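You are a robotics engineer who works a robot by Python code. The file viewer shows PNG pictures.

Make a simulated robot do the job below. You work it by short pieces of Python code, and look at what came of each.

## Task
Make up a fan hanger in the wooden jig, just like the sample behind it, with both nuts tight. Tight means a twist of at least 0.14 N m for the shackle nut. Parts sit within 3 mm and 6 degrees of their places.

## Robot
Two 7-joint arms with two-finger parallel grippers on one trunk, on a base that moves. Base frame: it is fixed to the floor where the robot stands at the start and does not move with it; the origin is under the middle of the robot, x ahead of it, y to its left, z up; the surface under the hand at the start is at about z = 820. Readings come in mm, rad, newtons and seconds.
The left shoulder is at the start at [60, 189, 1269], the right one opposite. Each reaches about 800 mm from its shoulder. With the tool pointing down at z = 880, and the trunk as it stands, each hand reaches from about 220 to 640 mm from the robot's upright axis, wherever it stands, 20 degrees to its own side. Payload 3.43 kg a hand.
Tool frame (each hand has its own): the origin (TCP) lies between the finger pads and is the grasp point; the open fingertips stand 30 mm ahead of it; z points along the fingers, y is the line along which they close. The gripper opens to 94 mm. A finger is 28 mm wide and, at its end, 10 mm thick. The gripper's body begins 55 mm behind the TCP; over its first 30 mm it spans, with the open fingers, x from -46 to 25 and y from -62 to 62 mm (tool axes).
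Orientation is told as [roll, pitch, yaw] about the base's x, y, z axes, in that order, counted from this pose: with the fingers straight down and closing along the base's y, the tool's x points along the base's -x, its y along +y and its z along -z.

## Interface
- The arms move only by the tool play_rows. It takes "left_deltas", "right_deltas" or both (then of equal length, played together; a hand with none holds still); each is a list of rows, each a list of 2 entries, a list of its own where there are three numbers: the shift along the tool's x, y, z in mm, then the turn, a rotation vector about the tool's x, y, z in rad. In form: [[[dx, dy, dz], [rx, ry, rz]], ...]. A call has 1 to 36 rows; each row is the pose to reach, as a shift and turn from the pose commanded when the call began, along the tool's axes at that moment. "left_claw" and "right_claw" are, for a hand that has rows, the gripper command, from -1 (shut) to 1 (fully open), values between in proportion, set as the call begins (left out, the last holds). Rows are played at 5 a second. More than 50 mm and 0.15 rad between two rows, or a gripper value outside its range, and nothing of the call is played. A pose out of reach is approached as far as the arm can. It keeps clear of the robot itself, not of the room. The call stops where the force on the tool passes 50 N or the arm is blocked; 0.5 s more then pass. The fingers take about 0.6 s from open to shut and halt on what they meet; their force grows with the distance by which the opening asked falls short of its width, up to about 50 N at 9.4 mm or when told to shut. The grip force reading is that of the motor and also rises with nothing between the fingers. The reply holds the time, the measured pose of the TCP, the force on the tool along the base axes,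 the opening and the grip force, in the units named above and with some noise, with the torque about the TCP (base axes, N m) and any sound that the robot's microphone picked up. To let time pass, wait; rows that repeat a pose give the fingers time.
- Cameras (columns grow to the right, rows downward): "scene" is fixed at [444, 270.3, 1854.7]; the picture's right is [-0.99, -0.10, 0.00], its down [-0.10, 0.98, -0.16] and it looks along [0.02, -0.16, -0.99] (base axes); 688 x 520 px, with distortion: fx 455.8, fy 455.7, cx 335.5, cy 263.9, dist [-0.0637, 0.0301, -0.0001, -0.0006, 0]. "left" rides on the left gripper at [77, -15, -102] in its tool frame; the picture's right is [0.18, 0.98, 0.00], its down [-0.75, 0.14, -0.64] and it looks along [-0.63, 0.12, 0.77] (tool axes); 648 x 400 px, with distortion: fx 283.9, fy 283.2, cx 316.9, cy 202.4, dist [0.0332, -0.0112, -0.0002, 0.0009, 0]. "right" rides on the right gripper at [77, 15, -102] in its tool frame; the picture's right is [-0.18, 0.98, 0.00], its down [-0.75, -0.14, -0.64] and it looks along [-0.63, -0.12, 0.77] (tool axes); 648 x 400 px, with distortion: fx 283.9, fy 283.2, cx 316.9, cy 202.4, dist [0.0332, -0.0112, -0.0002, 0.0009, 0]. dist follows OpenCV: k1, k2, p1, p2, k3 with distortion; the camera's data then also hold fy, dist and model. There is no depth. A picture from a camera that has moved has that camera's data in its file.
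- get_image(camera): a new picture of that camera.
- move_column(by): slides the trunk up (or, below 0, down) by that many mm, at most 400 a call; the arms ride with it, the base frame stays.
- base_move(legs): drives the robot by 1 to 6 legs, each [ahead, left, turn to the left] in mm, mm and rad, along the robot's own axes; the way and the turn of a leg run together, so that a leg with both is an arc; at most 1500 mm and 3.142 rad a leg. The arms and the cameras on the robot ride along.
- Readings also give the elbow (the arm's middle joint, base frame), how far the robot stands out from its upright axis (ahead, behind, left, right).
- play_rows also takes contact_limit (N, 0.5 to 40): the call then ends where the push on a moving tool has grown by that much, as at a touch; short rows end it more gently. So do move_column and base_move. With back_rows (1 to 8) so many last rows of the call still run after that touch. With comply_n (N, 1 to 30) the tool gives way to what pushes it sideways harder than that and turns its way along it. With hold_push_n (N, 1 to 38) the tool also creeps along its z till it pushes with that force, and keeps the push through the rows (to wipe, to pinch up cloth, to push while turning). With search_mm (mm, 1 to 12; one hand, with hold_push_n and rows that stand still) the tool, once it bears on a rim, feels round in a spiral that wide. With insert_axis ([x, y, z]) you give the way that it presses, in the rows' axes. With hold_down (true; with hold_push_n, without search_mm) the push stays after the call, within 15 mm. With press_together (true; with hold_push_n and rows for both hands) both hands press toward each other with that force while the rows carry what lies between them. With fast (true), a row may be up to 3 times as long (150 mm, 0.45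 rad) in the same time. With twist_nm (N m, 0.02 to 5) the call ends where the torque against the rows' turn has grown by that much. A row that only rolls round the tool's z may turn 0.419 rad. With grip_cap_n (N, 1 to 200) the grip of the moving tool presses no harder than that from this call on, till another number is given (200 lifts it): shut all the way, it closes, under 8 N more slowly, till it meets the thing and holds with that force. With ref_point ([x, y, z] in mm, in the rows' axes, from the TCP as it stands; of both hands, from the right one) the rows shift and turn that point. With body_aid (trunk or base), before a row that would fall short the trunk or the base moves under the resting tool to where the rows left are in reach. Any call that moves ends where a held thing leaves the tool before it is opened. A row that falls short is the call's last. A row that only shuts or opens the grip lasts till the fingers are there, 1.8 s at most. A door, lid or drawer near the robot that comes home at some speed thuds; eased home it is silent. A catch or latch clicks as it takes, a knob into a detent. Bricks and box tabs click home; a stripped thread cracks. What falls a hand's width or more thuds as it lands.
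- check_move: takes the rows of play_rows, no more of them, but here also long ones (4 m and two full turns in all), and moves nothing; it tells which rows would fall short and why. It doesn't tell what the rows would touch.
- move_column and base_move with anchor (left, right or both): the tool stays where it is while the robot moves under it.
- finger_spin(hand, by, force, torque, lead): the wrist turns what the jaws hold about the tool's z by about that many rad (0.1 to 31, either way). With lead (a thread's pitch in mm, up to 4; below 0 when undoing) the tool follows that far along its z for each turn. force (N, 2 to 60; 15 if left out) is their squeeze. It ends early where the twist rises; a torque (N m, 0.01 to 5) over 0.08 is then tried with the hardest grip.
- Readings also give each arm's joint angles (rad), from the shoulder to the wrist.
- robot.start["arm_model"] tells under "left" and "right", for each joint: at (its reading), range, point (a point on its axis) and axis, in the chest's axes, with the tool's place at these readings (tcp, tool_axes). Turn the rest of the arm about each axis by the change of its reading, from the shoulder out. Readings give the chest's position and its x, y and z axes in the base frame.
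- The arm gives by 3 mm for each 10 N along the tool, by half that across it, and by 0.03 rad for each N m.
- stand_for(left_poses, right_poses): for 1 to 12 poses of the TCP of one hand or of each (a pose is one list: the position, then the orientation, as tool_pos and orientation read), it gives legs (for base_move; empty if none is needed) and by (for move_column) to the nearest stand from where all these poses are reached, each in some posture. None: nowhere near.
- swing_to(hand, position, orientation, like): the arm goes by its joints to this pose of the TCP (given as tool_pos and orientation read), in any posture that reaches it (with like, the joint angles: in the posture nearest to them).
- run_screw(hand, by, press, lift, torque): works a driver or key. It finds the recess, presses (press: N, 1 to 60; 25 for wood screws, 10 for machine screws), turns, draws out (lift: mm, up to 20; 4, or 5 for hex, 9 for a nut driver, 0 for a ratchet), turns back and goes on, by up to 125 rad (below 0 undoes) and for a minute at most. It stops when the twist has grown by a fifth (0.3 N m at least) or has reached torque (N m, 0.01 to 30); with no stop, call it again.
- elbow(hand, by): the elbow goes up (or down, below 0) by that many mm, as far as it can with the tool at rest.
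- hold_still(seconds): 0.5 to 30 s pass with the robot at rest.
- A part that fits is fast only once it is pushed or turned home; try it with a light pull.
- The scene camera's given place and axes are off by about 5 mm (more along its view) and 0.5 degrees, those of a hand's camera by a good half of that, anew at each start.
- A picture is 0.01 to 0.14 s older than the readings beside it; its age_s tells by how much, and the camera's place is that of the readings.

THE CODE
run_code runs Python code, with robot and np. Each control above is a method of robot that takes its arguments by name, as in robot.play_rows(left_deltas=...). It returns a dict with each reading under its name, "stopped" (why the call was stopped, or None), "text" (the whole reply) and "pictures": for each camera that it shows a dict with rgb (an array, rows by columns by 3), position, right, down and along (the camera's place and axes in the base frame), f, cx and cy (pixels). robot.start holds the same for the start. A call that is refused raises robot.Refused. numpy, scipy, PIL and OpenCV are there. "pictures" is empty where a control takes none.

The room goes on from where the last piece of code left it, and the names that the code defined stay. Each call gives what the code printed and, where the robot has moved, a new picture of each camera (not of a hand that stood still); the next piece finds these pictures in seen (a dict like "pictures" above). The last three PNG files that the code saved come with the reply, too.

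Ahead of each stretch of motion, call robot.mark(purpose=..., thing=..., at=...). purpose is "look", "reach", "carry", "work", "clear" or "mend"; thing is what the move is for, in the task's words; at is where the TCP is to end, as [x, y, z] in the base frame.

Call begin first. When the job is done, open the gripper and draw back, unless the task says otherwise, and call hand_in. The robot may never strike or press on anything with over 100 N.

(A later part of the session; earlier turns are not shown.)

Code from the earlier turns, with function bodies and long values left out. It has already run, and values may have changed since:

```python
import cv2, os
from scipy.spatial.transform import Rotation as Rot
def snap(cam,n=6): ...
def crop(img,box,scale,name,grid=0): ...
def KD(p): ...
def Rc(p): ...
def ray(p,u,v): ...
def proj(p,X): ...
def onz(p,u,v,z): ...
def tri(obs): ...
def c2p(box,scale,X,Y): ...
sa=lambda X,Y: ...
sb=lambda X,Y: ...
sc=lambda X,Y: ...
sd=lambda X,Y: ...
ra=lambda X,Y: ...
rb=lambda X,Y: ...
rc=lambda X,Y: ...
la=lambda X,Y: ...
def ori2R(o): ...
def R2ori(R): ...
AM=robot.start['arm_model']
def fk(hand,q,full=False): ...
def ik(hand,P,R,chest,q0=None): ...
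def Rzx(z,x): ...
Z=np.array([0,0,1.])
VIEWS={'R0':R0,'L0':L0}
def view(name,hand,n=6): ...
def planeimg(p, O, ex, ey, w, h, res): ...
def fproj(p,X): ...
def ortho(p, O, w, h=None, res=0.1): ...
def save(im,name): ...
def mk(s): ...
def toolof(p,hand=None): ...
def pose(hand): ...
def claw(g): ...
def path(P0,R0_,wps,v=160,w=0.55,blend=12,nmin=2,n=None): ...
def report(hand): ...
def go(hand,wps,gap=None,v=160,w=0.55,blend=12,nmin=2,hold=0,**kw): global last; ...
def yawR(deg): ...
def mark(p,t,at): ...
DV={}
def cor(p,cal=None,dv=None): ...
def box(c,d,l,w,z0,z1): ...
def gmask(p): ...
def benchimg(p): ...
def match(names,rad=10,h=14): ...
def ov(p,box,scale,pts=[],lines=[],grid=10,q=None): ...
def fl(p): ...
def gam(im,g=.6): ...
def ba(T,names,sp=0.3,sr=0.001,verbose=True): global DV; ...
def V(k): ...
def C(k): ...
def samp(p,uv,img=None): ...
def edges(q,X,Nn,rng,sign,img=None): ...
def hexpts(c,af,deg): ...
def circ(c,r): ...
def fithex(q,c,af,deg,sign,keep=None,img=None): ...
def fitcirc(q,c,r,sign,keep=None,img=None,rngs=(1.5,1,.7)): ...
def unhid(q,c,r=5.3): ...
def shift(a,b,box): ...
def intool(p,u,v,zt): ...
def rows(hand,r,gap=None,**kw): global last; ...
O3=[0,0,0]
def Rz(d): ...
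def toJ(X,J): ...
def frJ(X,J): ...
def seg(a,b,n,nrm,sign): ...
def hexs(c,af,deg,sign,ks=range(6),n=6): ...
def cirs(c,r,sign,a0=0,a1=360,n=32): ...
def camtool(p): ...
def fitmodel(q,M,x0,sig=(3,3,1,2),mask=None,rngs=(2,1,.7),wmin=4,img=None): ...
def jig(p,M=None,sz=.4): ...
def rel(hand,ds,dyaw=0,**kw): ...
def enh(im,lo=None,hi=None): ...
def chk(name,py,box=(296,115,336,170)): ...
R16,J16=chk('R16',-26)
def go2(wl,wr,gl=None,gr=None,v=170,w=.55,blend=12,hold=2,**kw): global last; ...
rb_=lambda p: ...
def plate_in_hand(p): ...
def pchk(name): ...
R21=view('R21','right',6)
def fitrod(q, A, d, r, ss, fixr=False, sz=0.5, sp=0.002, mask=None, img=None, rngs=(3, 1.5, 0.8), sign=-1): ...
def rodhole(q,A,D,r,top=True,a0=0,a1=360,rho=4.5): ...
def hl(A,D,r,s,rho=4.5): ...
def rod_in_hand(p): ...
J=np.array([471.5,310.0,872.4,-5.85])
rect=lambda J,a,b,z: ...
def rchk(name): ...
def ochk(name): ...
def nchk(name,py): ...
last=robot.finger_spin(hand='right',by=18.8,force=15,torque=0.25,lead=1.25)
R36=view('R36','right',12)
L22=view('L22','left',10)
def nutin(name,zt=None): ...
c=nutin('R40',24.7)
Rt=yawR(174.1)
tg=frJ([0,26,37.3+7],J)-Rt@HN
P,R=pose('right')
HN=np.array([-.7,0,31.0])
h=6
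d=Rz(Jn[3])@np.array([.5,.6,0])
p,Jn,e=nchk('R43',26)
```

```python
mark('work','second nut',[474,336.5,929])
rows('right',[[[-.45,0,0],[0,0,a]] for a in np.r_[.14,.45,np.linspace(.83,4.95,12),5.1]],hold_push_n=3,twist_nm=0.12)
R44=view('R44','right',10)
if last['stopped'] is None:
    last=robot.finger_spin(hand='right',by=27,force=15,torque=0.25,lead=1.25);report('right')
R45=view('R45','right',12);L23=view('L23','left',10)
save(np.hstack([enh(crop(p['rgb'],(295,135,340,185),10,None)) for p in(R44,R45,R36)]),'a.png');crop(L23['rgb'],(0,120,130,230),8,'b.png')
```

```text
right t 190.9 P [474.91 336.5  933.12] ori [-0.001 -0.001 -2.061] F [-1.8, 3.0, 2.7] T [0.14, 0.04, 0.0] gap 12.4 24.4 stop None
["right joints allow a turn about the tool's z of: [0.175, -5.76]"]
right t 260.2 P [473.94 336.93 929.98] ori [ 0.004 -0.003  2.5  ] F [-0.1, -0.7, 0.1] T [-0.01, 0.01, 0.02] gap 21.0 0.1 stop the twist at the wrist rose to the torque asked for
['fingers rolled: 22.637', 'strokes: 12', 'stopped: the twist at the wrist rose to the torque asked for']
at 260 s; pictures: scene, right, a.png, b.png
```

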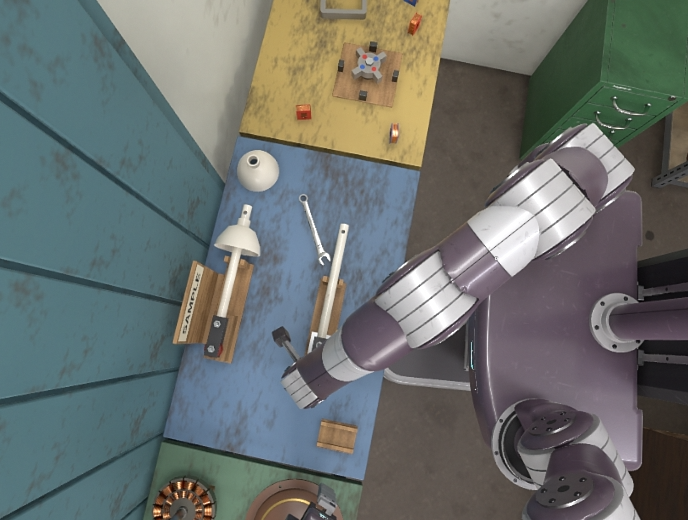

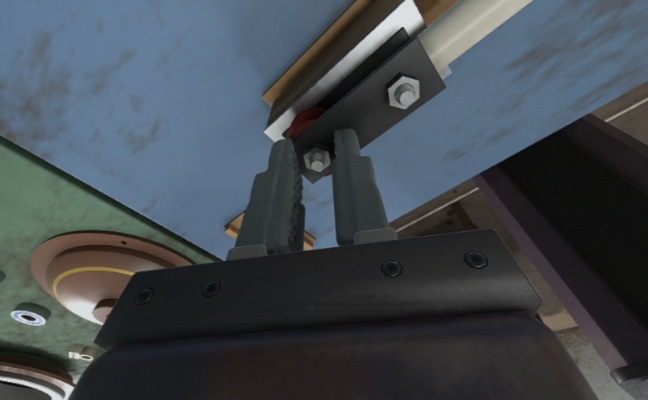

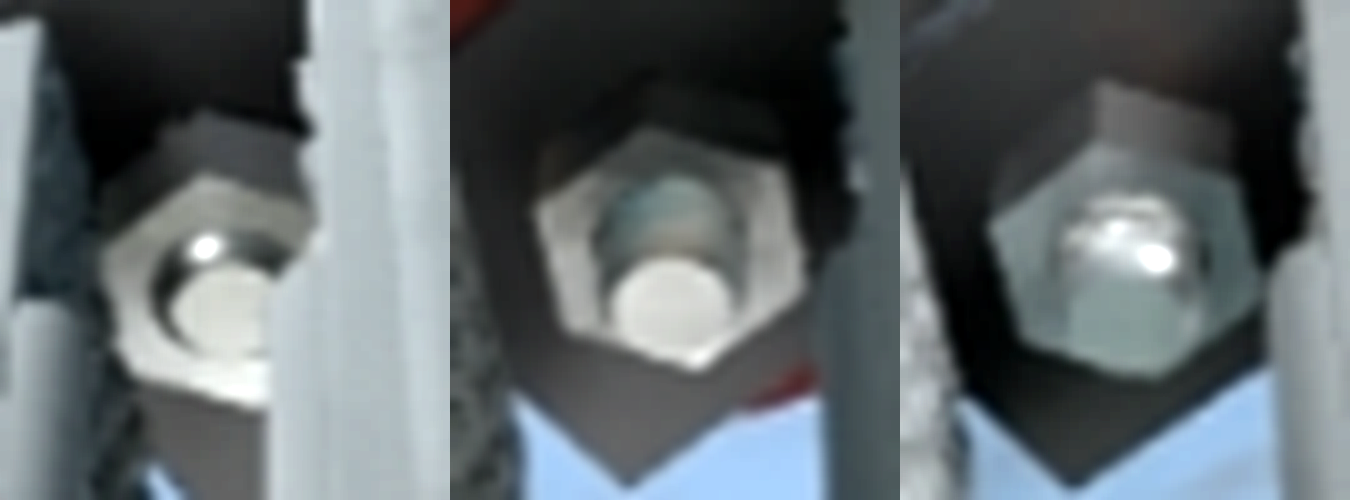

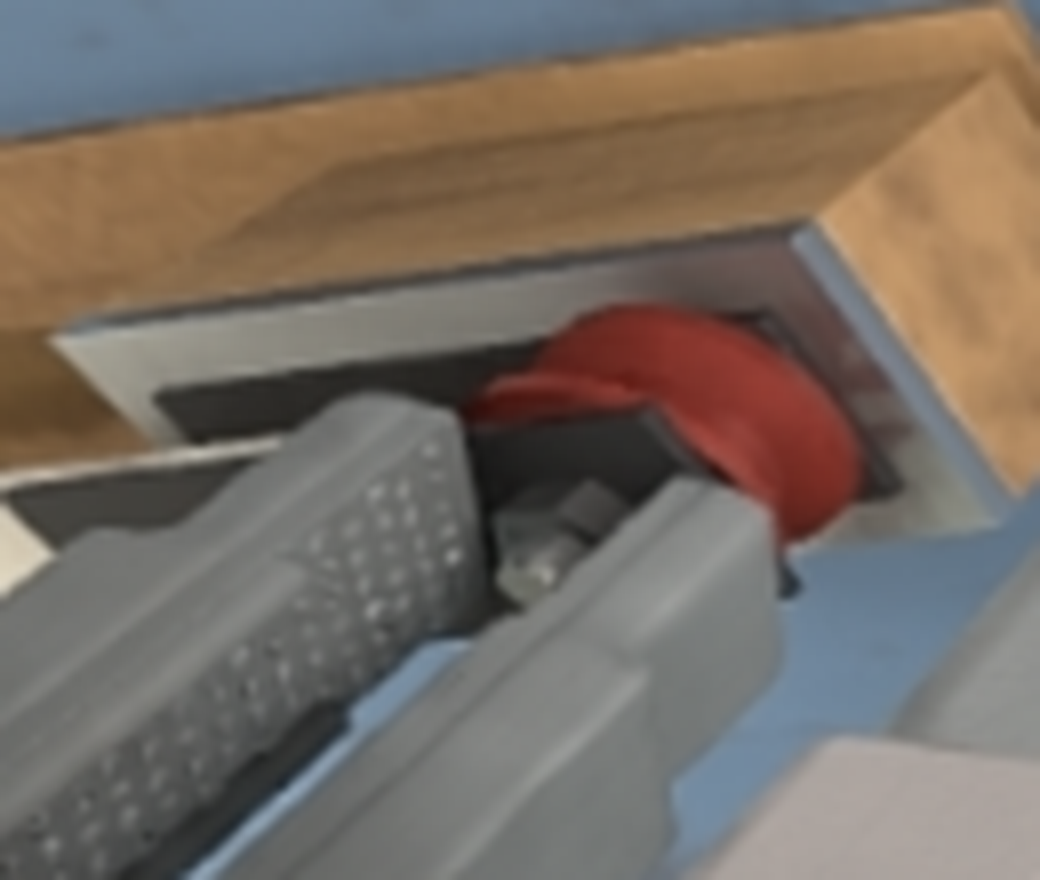

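```python
sdv=Rz(-5.9)[:,1];S1b=np.array([681.9,262.5,884.7])
def sideview(q,A,D,s0,s1,h=60,res=.12):
    w=q['position']-A;w-=D*(w@D);w/=np.linalg.norm(w);t=np.cross(w,D);return planeimg(q,A+D*(s0+s1)/2,D,t,s1-s0,h,res)
t=[]
for k in('S0','R1','R25','L5','L0'):
    im=sideview(V(k) if k in DV else C(k),S1b,sdv,-275,-145,36,.1)
    for s in range(-270,-145,10):cv2.line(im,(int((s+275)*10),0),(int((s+275)*10),15),(255,0,0),1);cv2.putText(im,str(s),(int((s+275)*10)-15,28),0,.4,(255,0,0))
    t.append(im)
save(np.vstack(t),'a.png')
save(np.hstack([enh(crop(VIEWS['L12']['rgb'],(455,220,585,340),5,None)),enh(crop(L22['rgb'],(0,250,130,370),5,None))]),'b.png')
save(np.hstack([enh(crop(R21['rgb'],(5,140,125,240),6,None)),enh(crop(R16['rgb'],(20,280,140,380),6,None))]),'c.png')
q0=np.array(last['right_joint angles']);print(q0)
```

```text
[-0.756  0.972  0.461  1.121  0.007  0.59  -1.752]
at 260 s; pictures: a.png, b.png, c.png
```

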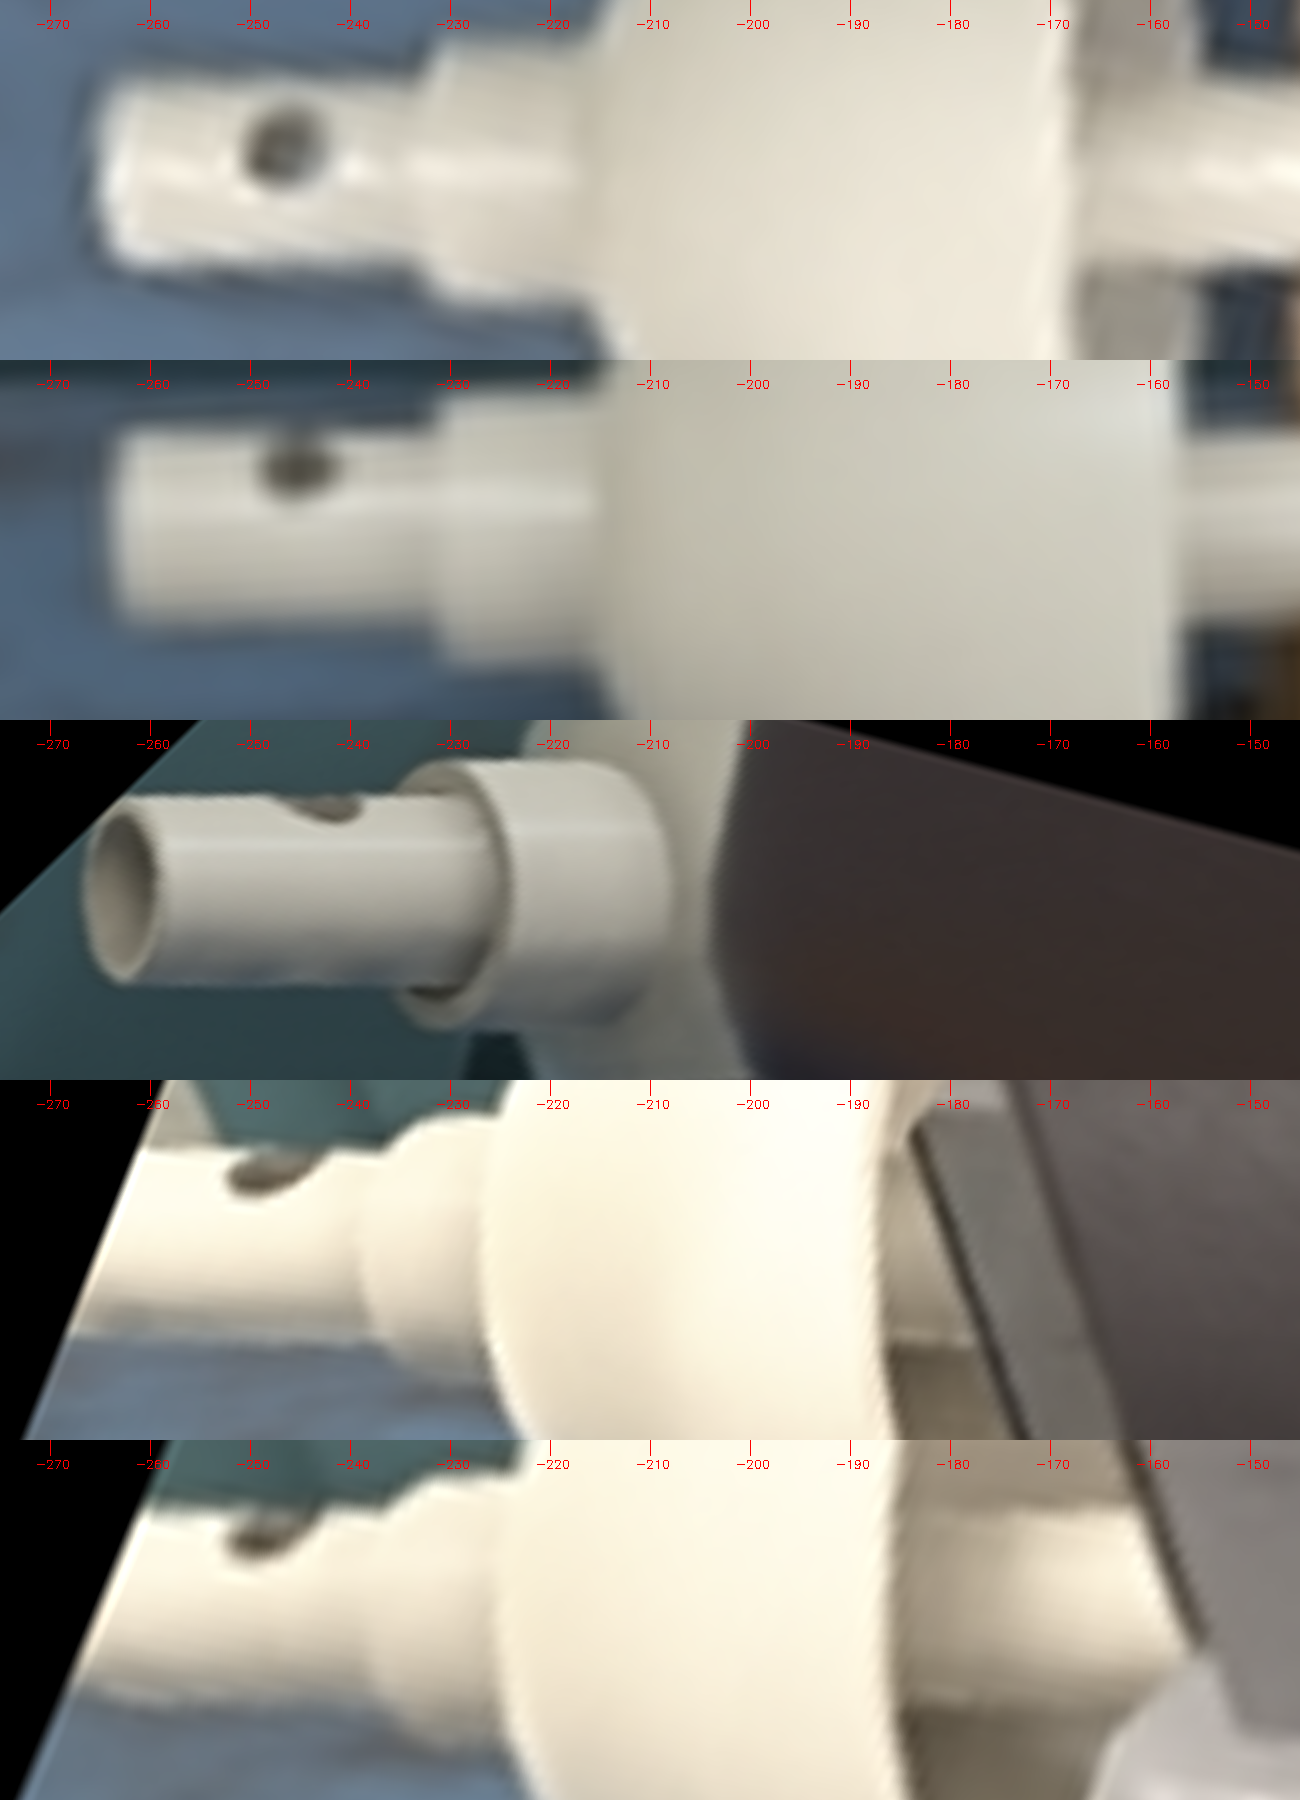

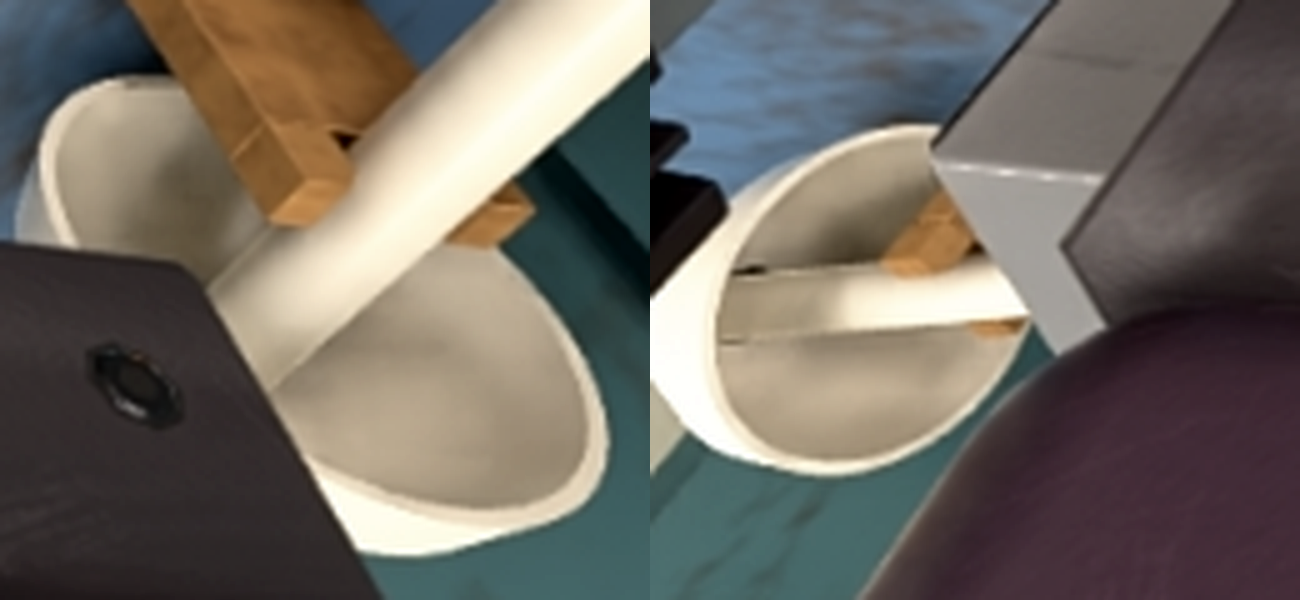

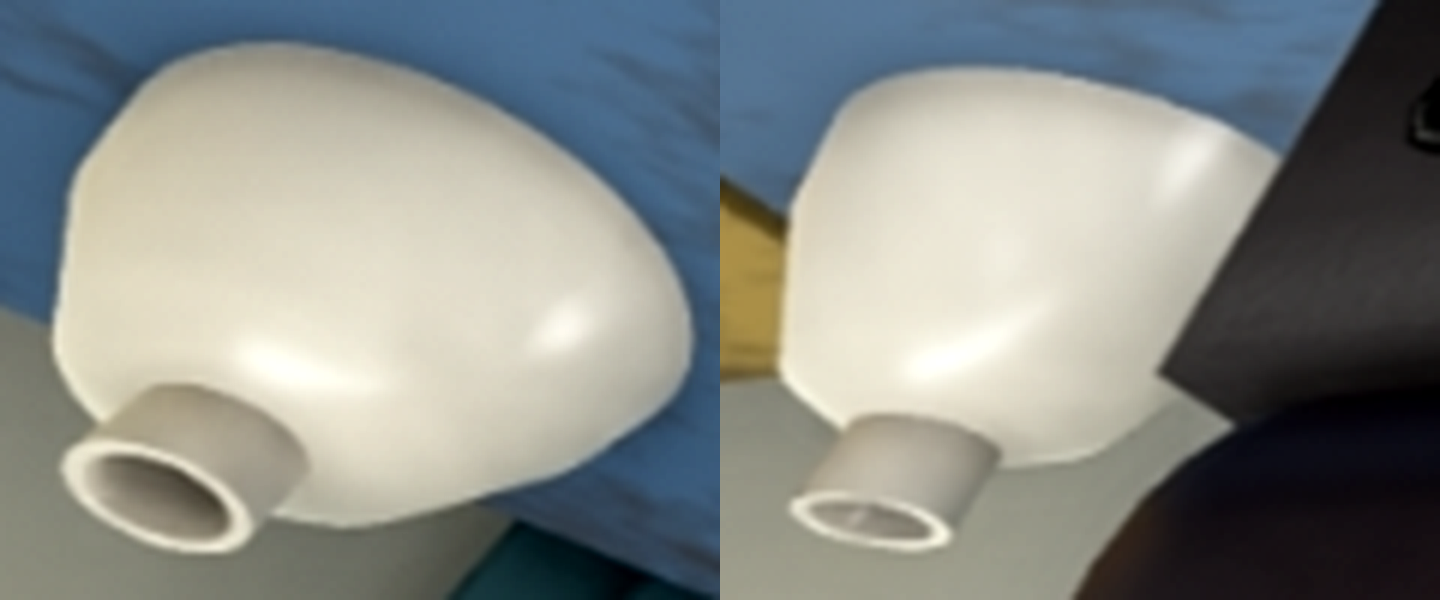

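```python
ct=[(V('S0'),)+sc(326,107)[1:],(V('R0'),)+rb(420,892)[1:],(V('R1'),)+c2p((220,110),6,169,648),(C('R21'),)+c2p((5,140),6,157,495),(C('R16'),)+c2p((20,280),6,871-720,520)]
print(tri(ct))
CT=np.array([657.5,-103.2,888.5]);jy=Rz(-6.1)[:,1];RE=frJ([0,-26,12.3],J)-262*jy;print(RE)
def gpose(top,ax,lean,a,camtop=True):
    # top: centre of the neck's end, ax: from neck to mouth, lean: side on which the wrist stands
    a=np.radians(a);z=ax*np.cos(a)-lean*np.sin(a);xl=lean*np.cos(a)+ax*np.sin(a)
    corner=top+ax*14.6+lean*6;return corner-14*xl-30*z,Rzx(z,xl if camtop else -xl)
chest=np.array(last['chest position']);P0,R0_=pose('right')
def follow(wps,ch,q):
    lo,hi=np.array(AM['right']['range']).T;out=[];worst=0;tot=0;Pa,Ra=P0,R0_
    for Pb,Rb in wps:
        rv=Rot.from_matrix(Ra.T@Rb).as_rotvec()
        for s in np.linspace(0,1,9)[1:]:
            qn,e=ik('right',Pa+(Pb-Pa)*s,Ra@Rot.from_rotvec(rv*s).as_matrix(),ch,q);worst=max(worst,e);tot+=abs(qn-q).sum();q=qn
        out.append(q);Pa,Ra=Pb,Rb
    return round(worst,1),round(tot,1),out
for a in(35,45):
  for az in(90,115,145,180):
    for camtop in(True,False):
      ln=Rz(az)[:,0];Pp,Rp=gpose(CT,-Z,ln,a,camtop);Pq,Rq=gpose(RE+32*jy,jy,Z,a,camtop)
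      wps=[(Pp+[0,0,60],Rp),(Pp,Rp),(Pp+[0,0,60],Rp),(Pq-115*jy,Rq),(Pq,Rq)]
      for dz in(0,-100):
        w,t,o=follow(wps,chest+[0,0,dz],q0);print(a,az,camtop,dz,w,t,round(np.degrees(Rot.from_matrix(R0_.T@Rp).magnitude())),round(np.degrees(Rot.from_matrix(Rq.T@Rp).magnitude())),o[1].round(2),o[3].round(2),o[4].round(2))
```

```text
(array([ 658.4, -103.4,  886.8]), [0.8, 0.5, 0.3, 0.9, 1.3])
[441.009  23.619 884.7  ]
35 90 True 0 88.8 16.4 129 90 [ 0.    1.42 -0.21  1.67 -1.83  0.56 -2.95] [ 0.74  1.12  0.64  1.17 -2.3  -1.09 -2.95] [ 0.45  0.84  1.17  0.96 -2.02 -1.03 -2.95]
35 90 True -100 105.1 16.1 129 90 [-0.    1.17 -0.21  1.87 -1.84  0.57 -2.95] [ 0.74  0.97  0.3   1.67 -2.3  -1.09 -2.95] [ 0.45  0.58  0.93  1.46 -2.02 -1.03 -2.95]
35 90 False 0 26.0 16.4 63 90 [-0.02  1.61 -0.21  1.03 -0.81  0.91 -0.98] [ 0.69  1.46 -0.18  1.77  0.87  0.91 -2.95] [ 0.41  0.83  1.05  1.14  1.16  0.91 -2.95]
35 90 False -100 28.5 14.5 63 90 [-0.02  1.31 -0.21  1.3  -0.8   0.91 -1.  ] [ 0.7   1.16 -0.21  2.06  0.89  0.91 -2.95] [ 0.41  0.64  0.72  1.66  1.16  0.91 -2.95]
35 115 True 0 64.9 15.8 153 94 [ 0.06  1.4  -0.21  1.75 -2.29  0.52 -2.95] [ 0.74  1.12  0.64  1.17 -2.3  -1.09 -2.95] [ 0.45  0.84  1.17  0.96 -2.02 -1.03 -2.95]
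35 115 True -100 80.5 15.7 153 94 [ 0.07  1.13 -0.21  1.96 -2.31  0.49 -2.95] [ 0.74  0.97  0.3   1.67 -2.3  -1.09 -2.95] [ 0.45  0.58  0.93  1.46 -2.02 -1.03 -2.95]
35 115 False 0 26.0 16.1 45 94 [-0.    1.1   0.63  0.81 -1.11  0.62 -1.07] [ 0.69  1.45 -0.16  1.76  0.87  0.91 -2.95] [ 0.41  0.83  1.05  1.14  1.16  0.91 -2.95]
35 115 False -100 28.5 14.6 45 94 [-0.    0.83  0.58  1.07 -1.03  0.65 -1.17] [ 0.7   1.16 -0.21  2.06  0.89  0.91 -2.95] [ 0.41  0.64  0.72  1.66  1.16  0.91 -2.95]
35 145 True 0 29.3 19.8 178 105 [ 0.1   1.08  0.43  1.29  0.96 -0.35 -0.5 ] [ 0.73  1.48 -0.21  1.83  0.95  0.91  0.03] [ 0.45  1.5  -0.21  1.96  1.31  0.91 -0.13]
35 145 True -100 68.9 20.6 178 105 [ 0.1   0.89  0.23  1.6   1.18 -0.31 -0.73] [ 0.72  1.17 -0.21  2.08  0.94  0.91  0.08] [ 0.44  1.17 -0.21  2.21  1.27  0.91 -0.04]
35 145 False 0 26.0 18.5 35 105 [ 0.1   0.81  1.15  0.61 -1.49  0.29 -1.22] [ 0.69  1.44 -0.15  1.76  0.87  0.91 -2.95] [ 0.41  0.83  1.05  1.14  1.16  0.91 -2.95]
35 145 False -100 28.5 16.1 35 105 [ 0.1   0.53  1.01  0.99 -1.35  0.29 -1.37] [ 0.7   1.16 -0.21  2.06  0.89  0.91 -2.95] [ 0.41  0.64  0.72  1.66  1.16  0.91 -2.95]
35 180 True 0 16.7 15.6 145 124 [ 0.28  0.76  1.3   0.49  1.51  0.16 -1.74] [ 0.73  1.48 -0.21  1.83  0.95  0.91  0.03] [ 0.45  1.5  -0.21  1.96  1.31  0.91 -0.13]
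35 180 True -100 25.2 14.4 145 124 [ 0.28  0.46  1.11  0.95  1.38  0.16 -1.61] [ 0.72  1.17 -0.21  2.08  0.94  0.91  0.08] [ 0.44  1.17 -0.21  2.21  1.27  0.91 -0.04]
35 180 False 0 0.0 15.2 51 124 [ 0.28  0.78  1.16  0.66 -1.24 -0.17 -2.14] [ 0.74  1.34  0.16  1.52 -2.26 -1.03  0.11] [ 0.45  1.26  0.28  1.67 -1.87 -0.94 -0.08]
35 180 False -100 0.1 15.5 51 124 [ 0.28  0.71  0.56  1.42 -0.87 -0.21 -2.52] [ 0.74  1.12 -0.01  1.86 -2.29 -1.07  0.16] [ 0.45  1.04  0.08  2.03 -1.91 -0.96 -0.01]
45 90 True 0 92.3 16.3 131 90 [-0.07  1.48 -0.21  1.63 -1.77  0.74 -2.95] [ 0.68  0.98  0.68  1.31 -2.28 -0.89 -2.95] [ 0.38  0.71  1.14  1.15 -1.97 -0.83 -2.95]
45 90 True -100 107.0 15.5 131 90 [-0.07  1.23 -0.21  1.84 -1.78  0.76 -2.95] [ 0.68  1.01 -0.01  1.97 -2.28 -0.89 -2.95] [ 0.38  0.56  0.74  1.69 -1.97 -0.83 -2.95]
45 90 False 0 20.0 15.9 69 90 [-0.07  1.61 -0.21  1.12 -1.02  0.91 -0.76] [ 0.68  0.98  0.68  1.31  0.87  0.89 -2.95] [ 0.38  0.71  1.14  1.15  1.17  0.83 -2.95]
45 90 False -100 28.5 14.6 69 90 [-0.07  1.32 -0.21  1.38 -1.    0.91 -0.8 ] [ 0.68  0.99  0.02  1.95  0.86  0.89 -2.95] [ 0.38  0.56  0.74  1.69  1.17  0.83 -2.95]
45 115 True 0 63.2 15.9 154 94 [-0.01  1.46 -0.21  1.75 -2.2   0.73 -2.95] [ 0.68  0.98  0.68  1.31 -2.28 -0.89 -2.95] [ 0.38  0.71  1.14  1.15 -1.97 -0.83 -2.95]
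45 115 True -100 78.2 15.2 154 94 [-0.01  1.18 -0.21  1.97 -2.22  0.72 -2.95] [ 0.68  1.01 -0.01  1.97 -2.28 -0.89 -2.95] [ 0.38  0.56  0.74  1.69 -1.97 -0.83 -2.95]
45 115 False 0 0.0 14.8 53 94 [-0.07  1.12  0.71  0.75 -1.33  0.75 -0.82] [ 0.68  0.92  0.79  1.22  0.85  0.91 -2.92] [ 0.38  0.71  1.14  1.15  1.17  0.83 -2.95]
45 115 False -100 0.1 14.5 53 94 [-0.07  0.82  0.67  1.04 -1.28  0.76 -0.89] [ 0.68  0.85  0.29  1.79  0.85  0.91 -2.92] [ 0.38  0.56  0.74  1.69  1.17  0.83 -2.95]
45 145 True 0 0.0 13.3 178 105 [ 0.06  0.96  0.79  1.09  0.8  -0.54 -0.32] [0.68 1.13 0.36 1.54 0.91 0.85 0.12] [ 0.38  1.03  0.5   1.64  1.34  0.77 -0.05]
45 145 True -100 34.9 21.4 178 105 [ 0.06  0.56  0.94  1.18  1.02 -0.45 -0.56] [ 0.68  1.09 -0.16  2.04  0.87  0.89  0.18] [ 0.38  1.02 -0.09  2.2   1.29  0.79  0.01]
45 145 False 0 0.1 16.4 45 105 [ 0.06  0.78  1.4   0.4  -1.91  0.41 -0.79] [ 0.68  1.27  0.08  1.72 -2.21 -0.83  0.08] [ 0.38  1.2   0.19  1.84 -1.75 -0.76 -0.13]
45 145 False -100 0.1 17.9 45 105 [ 0.06  0.4   1.33  0.8  -1.82  0.39 -0.89] [ 0.68  0.85  0.29  1.79  0.85  0.91 -2.92] [ 0.38  0.56  0.74  1.69  1.17  0.83 -2.95]
45 180 True 0 0.0 18.4 146 124 [ 0.31  0.73  1.54  0.28  2.23  0.27 -2.47] [0.68 1.2  0.23 1.63 0.92 0.84 0.1 ] [ 0.38  1.11  0.36  1.74  1.36  0.77 -0.09]
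45 180 True -100 0.0 17.2 146 124 [ 0.31  0.28  1.61  0.56  1.87  0.23 -2.1 ] [0.68 0.86 0.28 1.8  0.85 0.91 0.22] [0.38 0.76 0.39 1.93 1.24 0.8  0.09]
45 180 False 0 13.9 23.6 58 124 [ 0.31  0.74  1.58  0.21 -0.98 -0.26 -2.4 ] [ 0.68  1.18  0.26  1.61 -2.22 -0.84  0.1 ] [ 0.38  1.09  0.4   1.72 -1.78 -0.77 -0.08]
45 180 False -100 0.0 16.9 58 124 [ 0.31  0.29  1.58  0.59 -1.21 -0.23 -2.16] [ 0.68  0.88  0.24  1.82 -2.29 -0.91  0.21] [ 0.38  0.78  0.36  1.95 -1.9  -0.8   0.08]
at 260 s; pictures: none, as the robot has not moved
```

```python
CT=np.array([658.2,-103.3,888.5]);a=38;ln=Rz(175)[:,0]
Pp,Rp=gpose(CT,-Z,ln,a,False);Pq,Rq=gpose(RE+32*jy,jy,Z,a,False);print(Pp,Pq)
def slerp(Ra,Rb,s): return Ra@Rot.from_rotvec(s*Rot.from_matrix(Ra.T@Rb).as_rotvec()).as_matrix()
HC=Rp.T@(CT-Pp);AC=Rp.T@-Z;print(HC,AC)
def carry(Pp,Rp,top0,top1,Rq,HC):
    out=[(Pp+[0,0,22],Rp)]
    for s,up in[(.2,50),(.5,52),(.8,25),(1,0)]:
        R=slerp(Rp,Rq,s);t=top0+(top1-top0)*s+[0,0,up]-jy*18*np.sin(np.pi*s**1.5);out.append((t-R@HC,R))
    return out
cw=carry(Pp,Rp,CT,RE-88*jy,Rq,HC)
wps=[(P0+[0,0,36],R0_),(Pp-Rp[:,2]*70+[0,10,5],Rp),(Pp,Rp)]+cw+[(Pq,Rq)]
rr_=[[(R0_.T@(p-P0)).tolist(),Rot.from_matrix(R0_.T@R).as_rotvec().tolist()] for p,R in wps]
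print(robot.check_move(right_deltas=rr_)['text'])
w,t,o=follow(wps,chest,q0);print(w,t,np.array(o).round(2))
e1=np.cross(AC,[0,1,0]);rim=np.array([HC+AC*70+51*(np.cos(t)*e1+np.sin(t)*np.array([0,1,0])) for t in np.linspace(0,6.28,36)])
for r in path(Pp,Rp,cw,160,.55,10):
    P=Pp+Rp@np.array(r[0]);R=Rp@Rot.from_rotvec(r[1]).as_matrix();X=P+rim@R.T
    print(P.round(),'rim z',X[:,2].min().round(),'to rod end',((X-RE)@jy).max().round(),'to sample',np.linalg.norm(X-[655,1,885],axis=1).min().round(),'cam',(P+R@np.array([79,15,-103])).round())
```

```text
[ 644.813 -102.129  906.16 ] [442.533  37.878 898.138]
[-0.283  0.    22.189] [-0.616  0.     0.788]
right hand would fall short: row 2 (row 2: joint 3 at its end (1 is at the shoulder); short by 49.0 mm and 0.105 rad; another posture of the arm reaches the last pose; with body_aid the robot looks for a place from which the rows are in reach)
17.6 23.9 [[-0.75  0.89  0.45  1.17  0.    0.64 -1.75]
 [ 0.2   0.28  1.61  0.65 -2.81  0.02 -0.42]
 [ 0.26  0.73  1.39  0.43 -1.04 -0.12 -2.24]
 [ 0.26  0.64  1.38  0.53 -1.06 -0.12 -2.23]
 [ 0.31  0.79  0.55  1.43 -1.37 -0.18 -1.64]
 [ 0.46  1.05  0.    1.75 -2.25 -0.47 -0.43]
 [ 0.62  1.22  0.    1.68 -2.31 -0.81 -0.05]
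 [ 0.73  1.37  0.03  1.63 -2.26 -0.97  0.1 ]
 [ 0.43  1.29  0.14  1.79 -1.83 -0.88 -0.11]]
[ 643. -102.  925.] rim z 837.0 to rod end -52.0 to sample 71.0 cam [ 642. -118. 1055.]
[ 637. -102.  934.] rim z 842.0 to rod end -50.0 to sample 62.0 cam [ 639. -123. 1063.]
[ 628. -102.  940.] rim z 845.0 to rod end -46.0 to sample 55.0 cam [ 635. -130. 1067.]
[ 619. -102.  947.] rim z 848.0 to rod end -43.0 to sample 50.0 cam [ 630. -138. 1072.]
[ 609. -102.  954.] rim z 852.0 to rod end -39.0 to sample 48.0 cam [ 624. -147. 1076.]
[ 597. -102.  958.] rim z 853.0 to rod end -36.0 to sample 51.0 cam [ 616. -157. 1075.]
[ 585. -103.  958.] rim z 852.0 to rod end -33.0 to sample 57.0 cam [ 607. -168. 1069.]
[ 571. -104.  959.] rim z 851.0 to rod end -31.0 to sample 65.0 cam [ 595. -180. 1062.]
[ 557. -105.  959.] rim z 852.0 to rod end -29.0 to sample 75.0 cam [ 582. -192. 1054.]
[ 543. -106.  959.] rim z 853.0 to rod end -27.0 to sample 87.0 cam [ 566. -203. 1044.]
[ 529. -105.  954.] rim z 851.0 to rod end -25.0 to sample 97.0 cam [ 549. -211. 1028.]
[ 514. -104.  947.] rim z 848.0 to rod end -23.0 to sample 108.0 cam [ 531. -217. 1011.]
[ 501. -102.  941.] rim z 845.0 to rod end -22.0 to sample 118.0 cam [ 513. -221.  993.]
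[ 488. -101.  934.] rim z 844.0 to rod end -21.0 to sample 128.0 cam [ 494. -224.  977.]
[ 476. -100.  929.] rim z 843.0 to rod end -22.0 to sample 136.0 cam [ 476. -226.  962.]
[465. -96. 922.] rim z 841.0 to rod end -20.0 to sample 143.0 cam [ 459. -224.  947.]
[455. -92. 915.] rim z 839.0 to rod end -19.0 to sample 149.0 cam [ 444. -221.  933.]
[446. -88. 909.] rim z 837.0 to rod end -18.0 to sample 155.0 cam [ 429. -217.  921.]
[438. -85. 904.] rim z 835.0 to rod end -18.0 to sample 160.0 cam [ 415. -213.  910.]
[430. -81. 898.] rim z 834.0 to rod end -18.0 to sample 165.0 cam [ 401. -209.  899.]
at 260 s; pictures: scene
```

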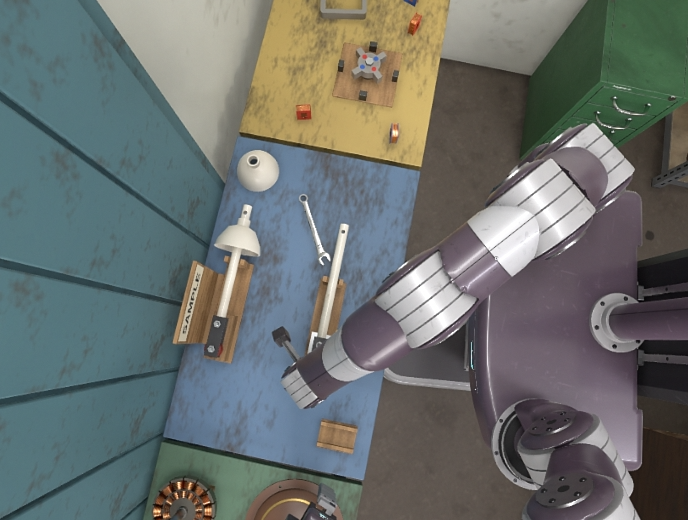

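```python
SH=np.array([130.3,12.5]);azm=lambda P:np.degrees(np.arctan2(P[1]-SH[1],P[0]-SH[0]))
ln=Rz(180+azm(CT))[:,0];Pp,Rp=gpose(CT,-Z,ln,a,False);HC=Rp.T@(CT-Pp)
y0=np.degrees(R2ori(R0_)[2]);y1=180+azm(CT)
def tilted(P,yaw,t): return Rot.from_rotvec(-Rz(azm(P))[:,1]*np.radians(t)).as_matrix()@yawR(yaw)
print(Rot.from_matrix(tilted(Pp,y1,a).T@Rp).magnitude())
Ppre=Pp-Rp[:,2]*30+[0,0,8];Pm=Pp-Rp[:,2]*75+[0,0,10];Pl_=P0+[0,0,38]
w1=[(Pl_,R0_)]
for s in(.25,.5,.75,1):
    P=Pl_+(Pm-Pl_)*s;w1.append((P,tilted(P,y0+(y1-y0)*s,a*s)))
w1.append((Ppre,Rp))
cw=carry(Pp,Rp,CT,RE-88*jy,Rq,HC)
wps=w1+[(Pp,Rp)]+cw+[(Pq,Rq)]
rr_=[[(R0_.T@(p-P0)).tolist(),Rot.from_matrix(R0_.T@R).as_rotvec().tolist()] for p,R in wps]
print(robot.check_move(right_deltas=rr_)['text'])
print(robot.check_move(right_deltas=path(P0,R0_,w1,165,.55,12))['text'])
w,t,o=follow(wps,chest,q0);print(w,t,np.array(o).round(2))
```

```text
1.3839099965939694e-16
every row is in reach
every row is in reach
4.1 17.6 [[-0.75  0.89  0.45  1.17  0.    0.64 -1.75]
 [-0.52  0.65  0.63  1.44  0.    0.25 -2.08]
 [-0.26  0.47  0.87  1.47 -0.3  -0.   -2.15]
 [-0.01  0.17  1.49  0.99 -0.57 -0.   -2.25]
 [ 0.2   0.23  1.61  0.72 -2.81  0.08 -0.32]
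 [ 0.21  0.49  1.61  0.4  -2.81  0.02 -0.33]
 [ 0.22  0.72  1.52  0.23 -2.81 -0.   -0.33]
 [ 0.22  0.62  1.52  0.34 -2.81 -0.   -0.33]
 [ 0.28  0.42  1.42  0.62 -2.76 -0.28 -0.12]
 [ 0.44  0.45  1.32  0.7  -2.61 -0.7   0.07]
 [ 0.62  0.68  1.23  0.69 -2.47 -1.01  0.24]
 [ 0.73  0.88  1.19  0.67 -2.38 -1.17  0.35]
 [ 0.43  0.71  1.39  0.78 -2.06 -1.01  0.29]]
at 260 s; pictures: scene
```

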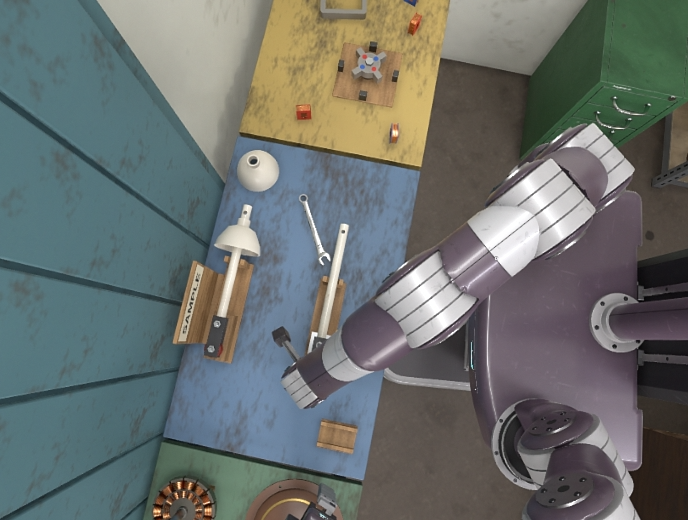

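```python
mark('reach','canopy',Pp)
go('right',w1,gap=42,v=165,blend=10,hold=3);print(last['right_joint angles'],last['chest position'],Ppre,R2ori(Rp))
R46=view('R46','right',12);q=C('R46')
save(ov(R46,(230,50,410,230),6,[],[circ(CT,13.4),circ(CT,10.5),circ(np.r_[CT[:2],819.3],50)]),'a.png')
```

```text
right t 265.1 P [629.47 -97.57 936.4 ] ori [-0.004  0.667  2.928] F [0.2, 0.8, -0.3] T [0.0, -0.06, 0.02] gap 41.6 0.1 stop None
["right joints allow a turn about the tool's z of: [6.109, -2.618]"]
[0.218, 0.485, 1.559, 0.482, -0.175, -0.052, -2.972] [71.9, 201.2, 1262.3] [627.033 -96.463 937.8  ] [0.    0.663 2.926]
at 265 s; pictures: scene, right, a.png
```

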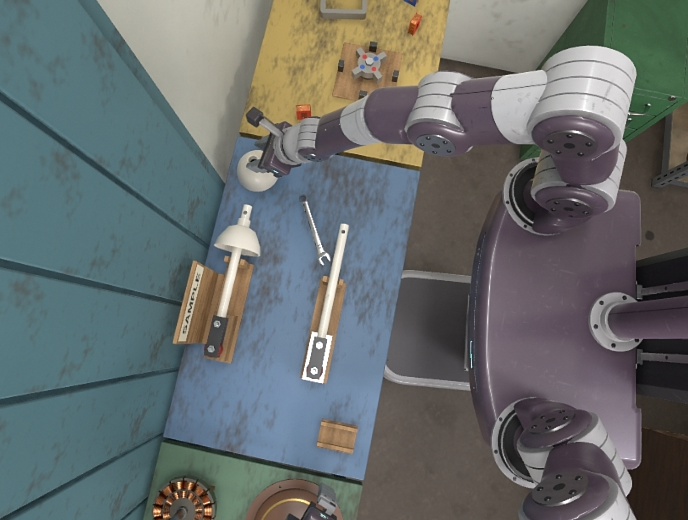

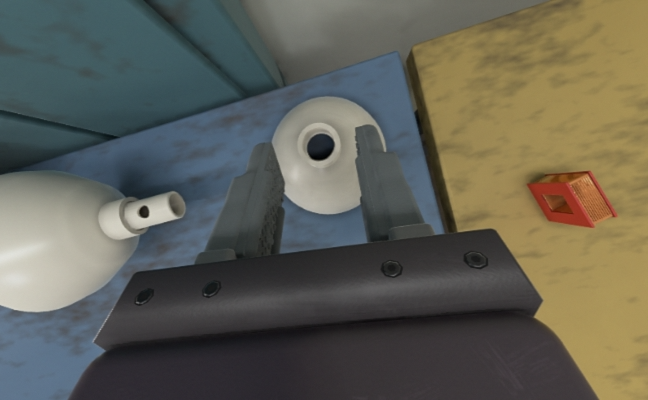

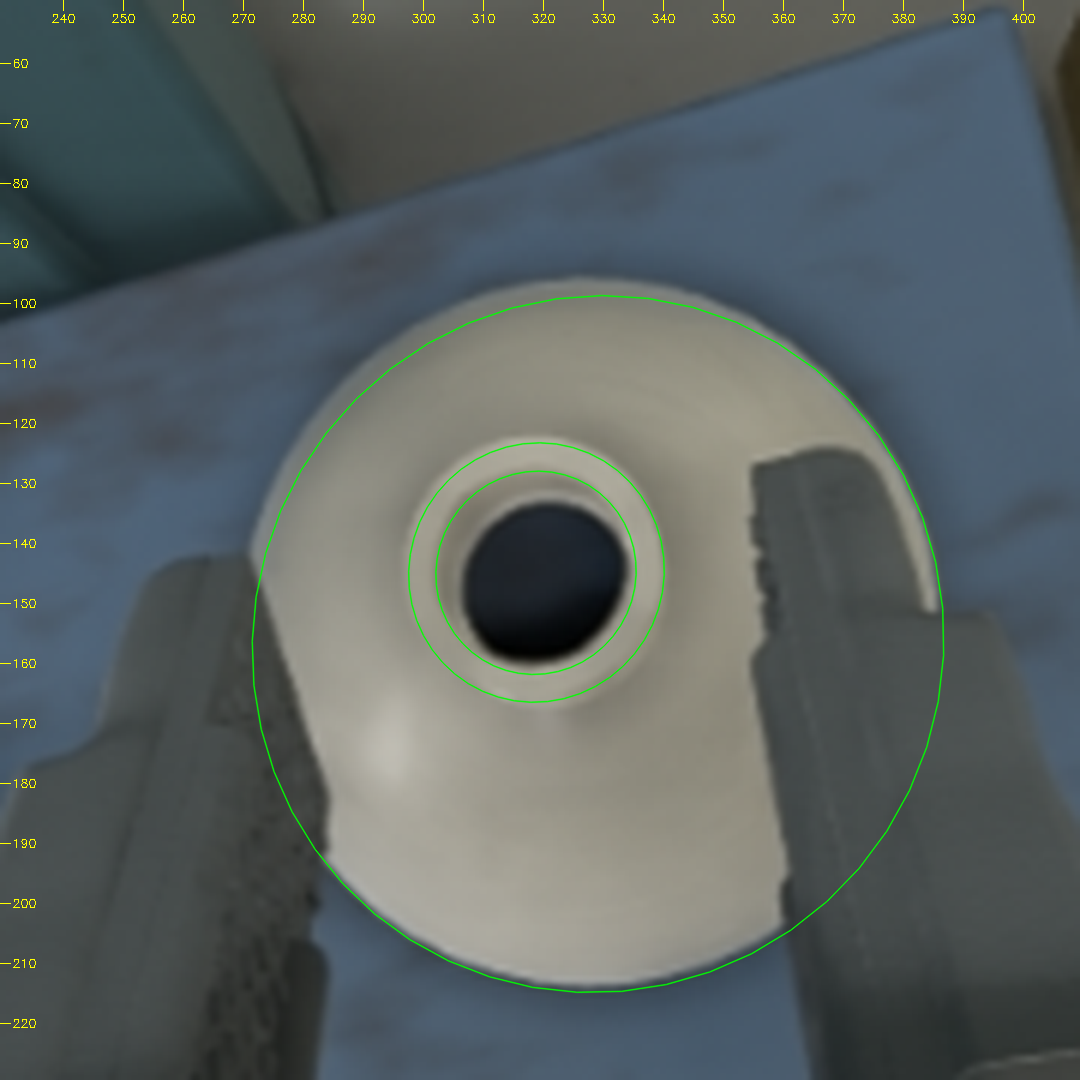

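```python
print(fitcirc(q,np.r_[CT[:2],819.3],50,-1,rngs=(4,2,1),keep=lambda n:abs(n@Rz(-12)[:,0])>.6))
print(fitcirc(q,CT,13.5,-1),fitcirc(q,CT,10.3,1,rngs=(1,.7)),fitcirc(q,CT-[0,0,18],10.3,1,rngs=(1.5,.7),keep=lambda n:n@Rz(40)[:,0]>.3))
P0,R0_=pose('right');q0=np.array(last['right_joint angles']);chest=np.array(last['chest position'])
wps=[(Pp,Rp)]+cw+[(Pq,Rq)]
rr_=[[(R0_.T@(p-P0)).tolist(),Rot.from_matrix(R0_.T@R).as_rotvec().tolist()] for p,R in wps]
print(robot.check_move(right_deltas=rr_)['text'])
print(robot.check_move(right_deltas=path(P0,R0_,wps,160,.55,5))['text'])
w,t,o=follow(wps,chest,q0);print(w,t,np.array(o).round(2),last['right_elbow'])
im=sideview(q,S1b,sdv,-275,-195,44,.07)
for s in range(-270,-195,10):cv2.line(im,(int((s+275)/.07),0),(int((s+275)/.07),15),(255,0,0),1);cv2.putText(im,str(s),(int((s+275)/.07)-15,28),0,.4,(255,0,0))
save(im,'a.png')
```

```text
(array([ 659.893, -103.357,   50.523]), 0.193, 28)
(array([ 658.898, -103.201,   13.431]), 0.052, 46) (array([ 658.931, -103.067,   10.103]), 0.117, 48) (array([ 659.314, -103.097,    9.847]), 0.048, 20)
every row is in reach
every row is in reach
0.0 13.3 [[ 0.21  0.7   1.55  0.22 -0.19  0.01 -2.95]
 [ 0.21  0.6   1.55  0.32 -0.19  0.01 -2.95]
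 [ 0.27  0.86  0.35  1.59 -0.88 -0.13 -2.02]
 [ 0.44  1.11 -0.16  1.87 -2.25 -0.43 -0.35]
 [ 0.62  1.27 -0.14  1.78 -2.29 -0.79 -0.04]
 [ 0.73  1.42 -0.1   1.72 -2.25 -0.96  0.09]
 [ 0.43  1.36 -0.01  1.9  -1.81 -0.88 -0.13]] [325.1, -31.2, 1301.7]
at 265 s; pictures: scene, a.png
```

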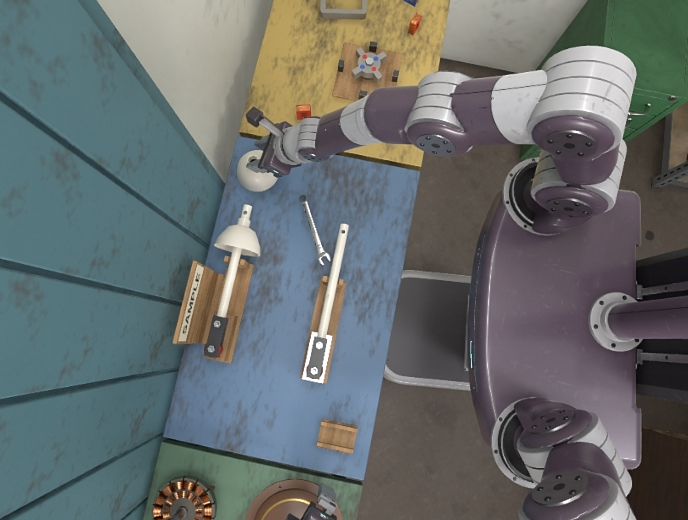

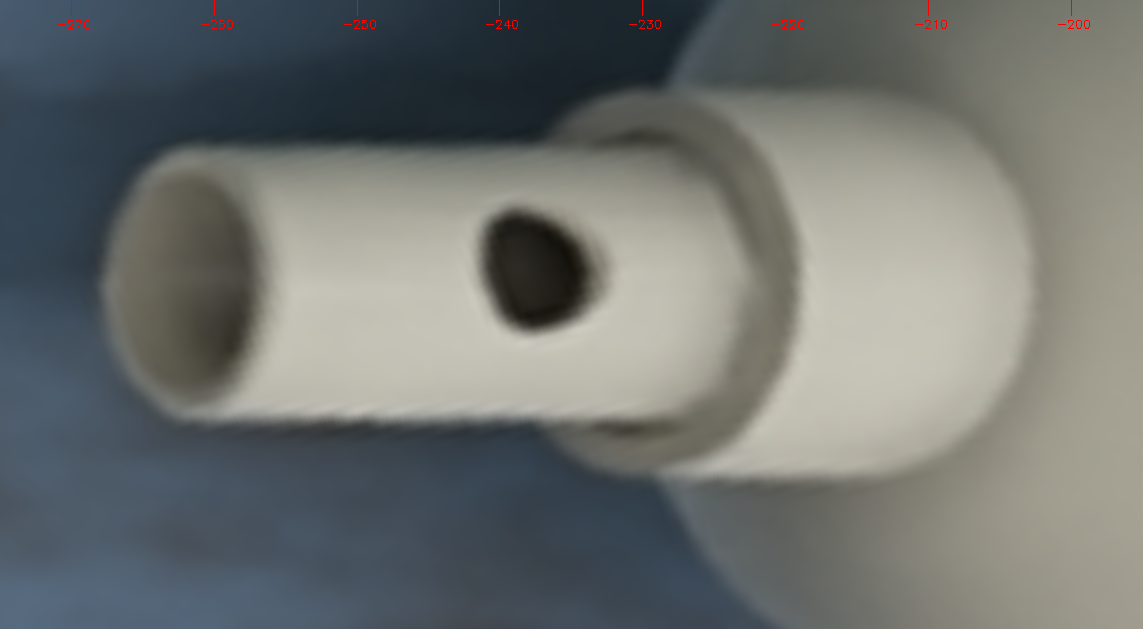

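```python
CT=np.array([659.3,-103.3,888.8]);Pp,Rp=gpose(CT,-Z,ln,a,False)
go('right',[(Pp,Rp)],gap=37,v=25,hold=2,contact_limit=3);print(last['right_joint angles'],Pp)
R47=view('R47','right',12);q=C('R47')
def canfit(q,c):
    f0=fitcirc(q,np.r_[c[:2],819.3],50,-1,rngs=(4,2,1),keep=lambda n:abs(n@Rz(-12)[:,0])>.7)
    f1=fitcirc(q,c,13.5,-1,rngs=(2.5,1,.7));print(f0,f1);return np.r_[f1[0][:2],c[2]]
c=canfit(q,CT);P,R=toolof(R47);print(R.T@(c-P))
save(ov(R47,(230,60,410,240),6,[],[circ(c,13.4),circ(c,10.5),circ(np.r_[c[:2],819.3],50)]),'a.png')
```

```text
right t 267.2 P [644.48 -99.59 906.75] ori [-0.     0.662  2.928] F [-0.4, 0.0, 0.5] T [-0.01, 0.01, 0.0] gap 37.1 0.0 stop None
["right joints allow a turn about the tool's z of: [6.283, -2.618]"]
[0.211, 0.689, 1.515, 0.284, -0.201, -0.009, -2.943] [ 646.174 -100.421  906.46 ]
(array([ 658.879, -102.786,   50.357]), 0.102, 23) (array([ 657.641, -103.879,   13.446]), 0.046, 42)
[-0.162  1.409 22.623]
at 267 s; pictures: scene, right, a.png
```

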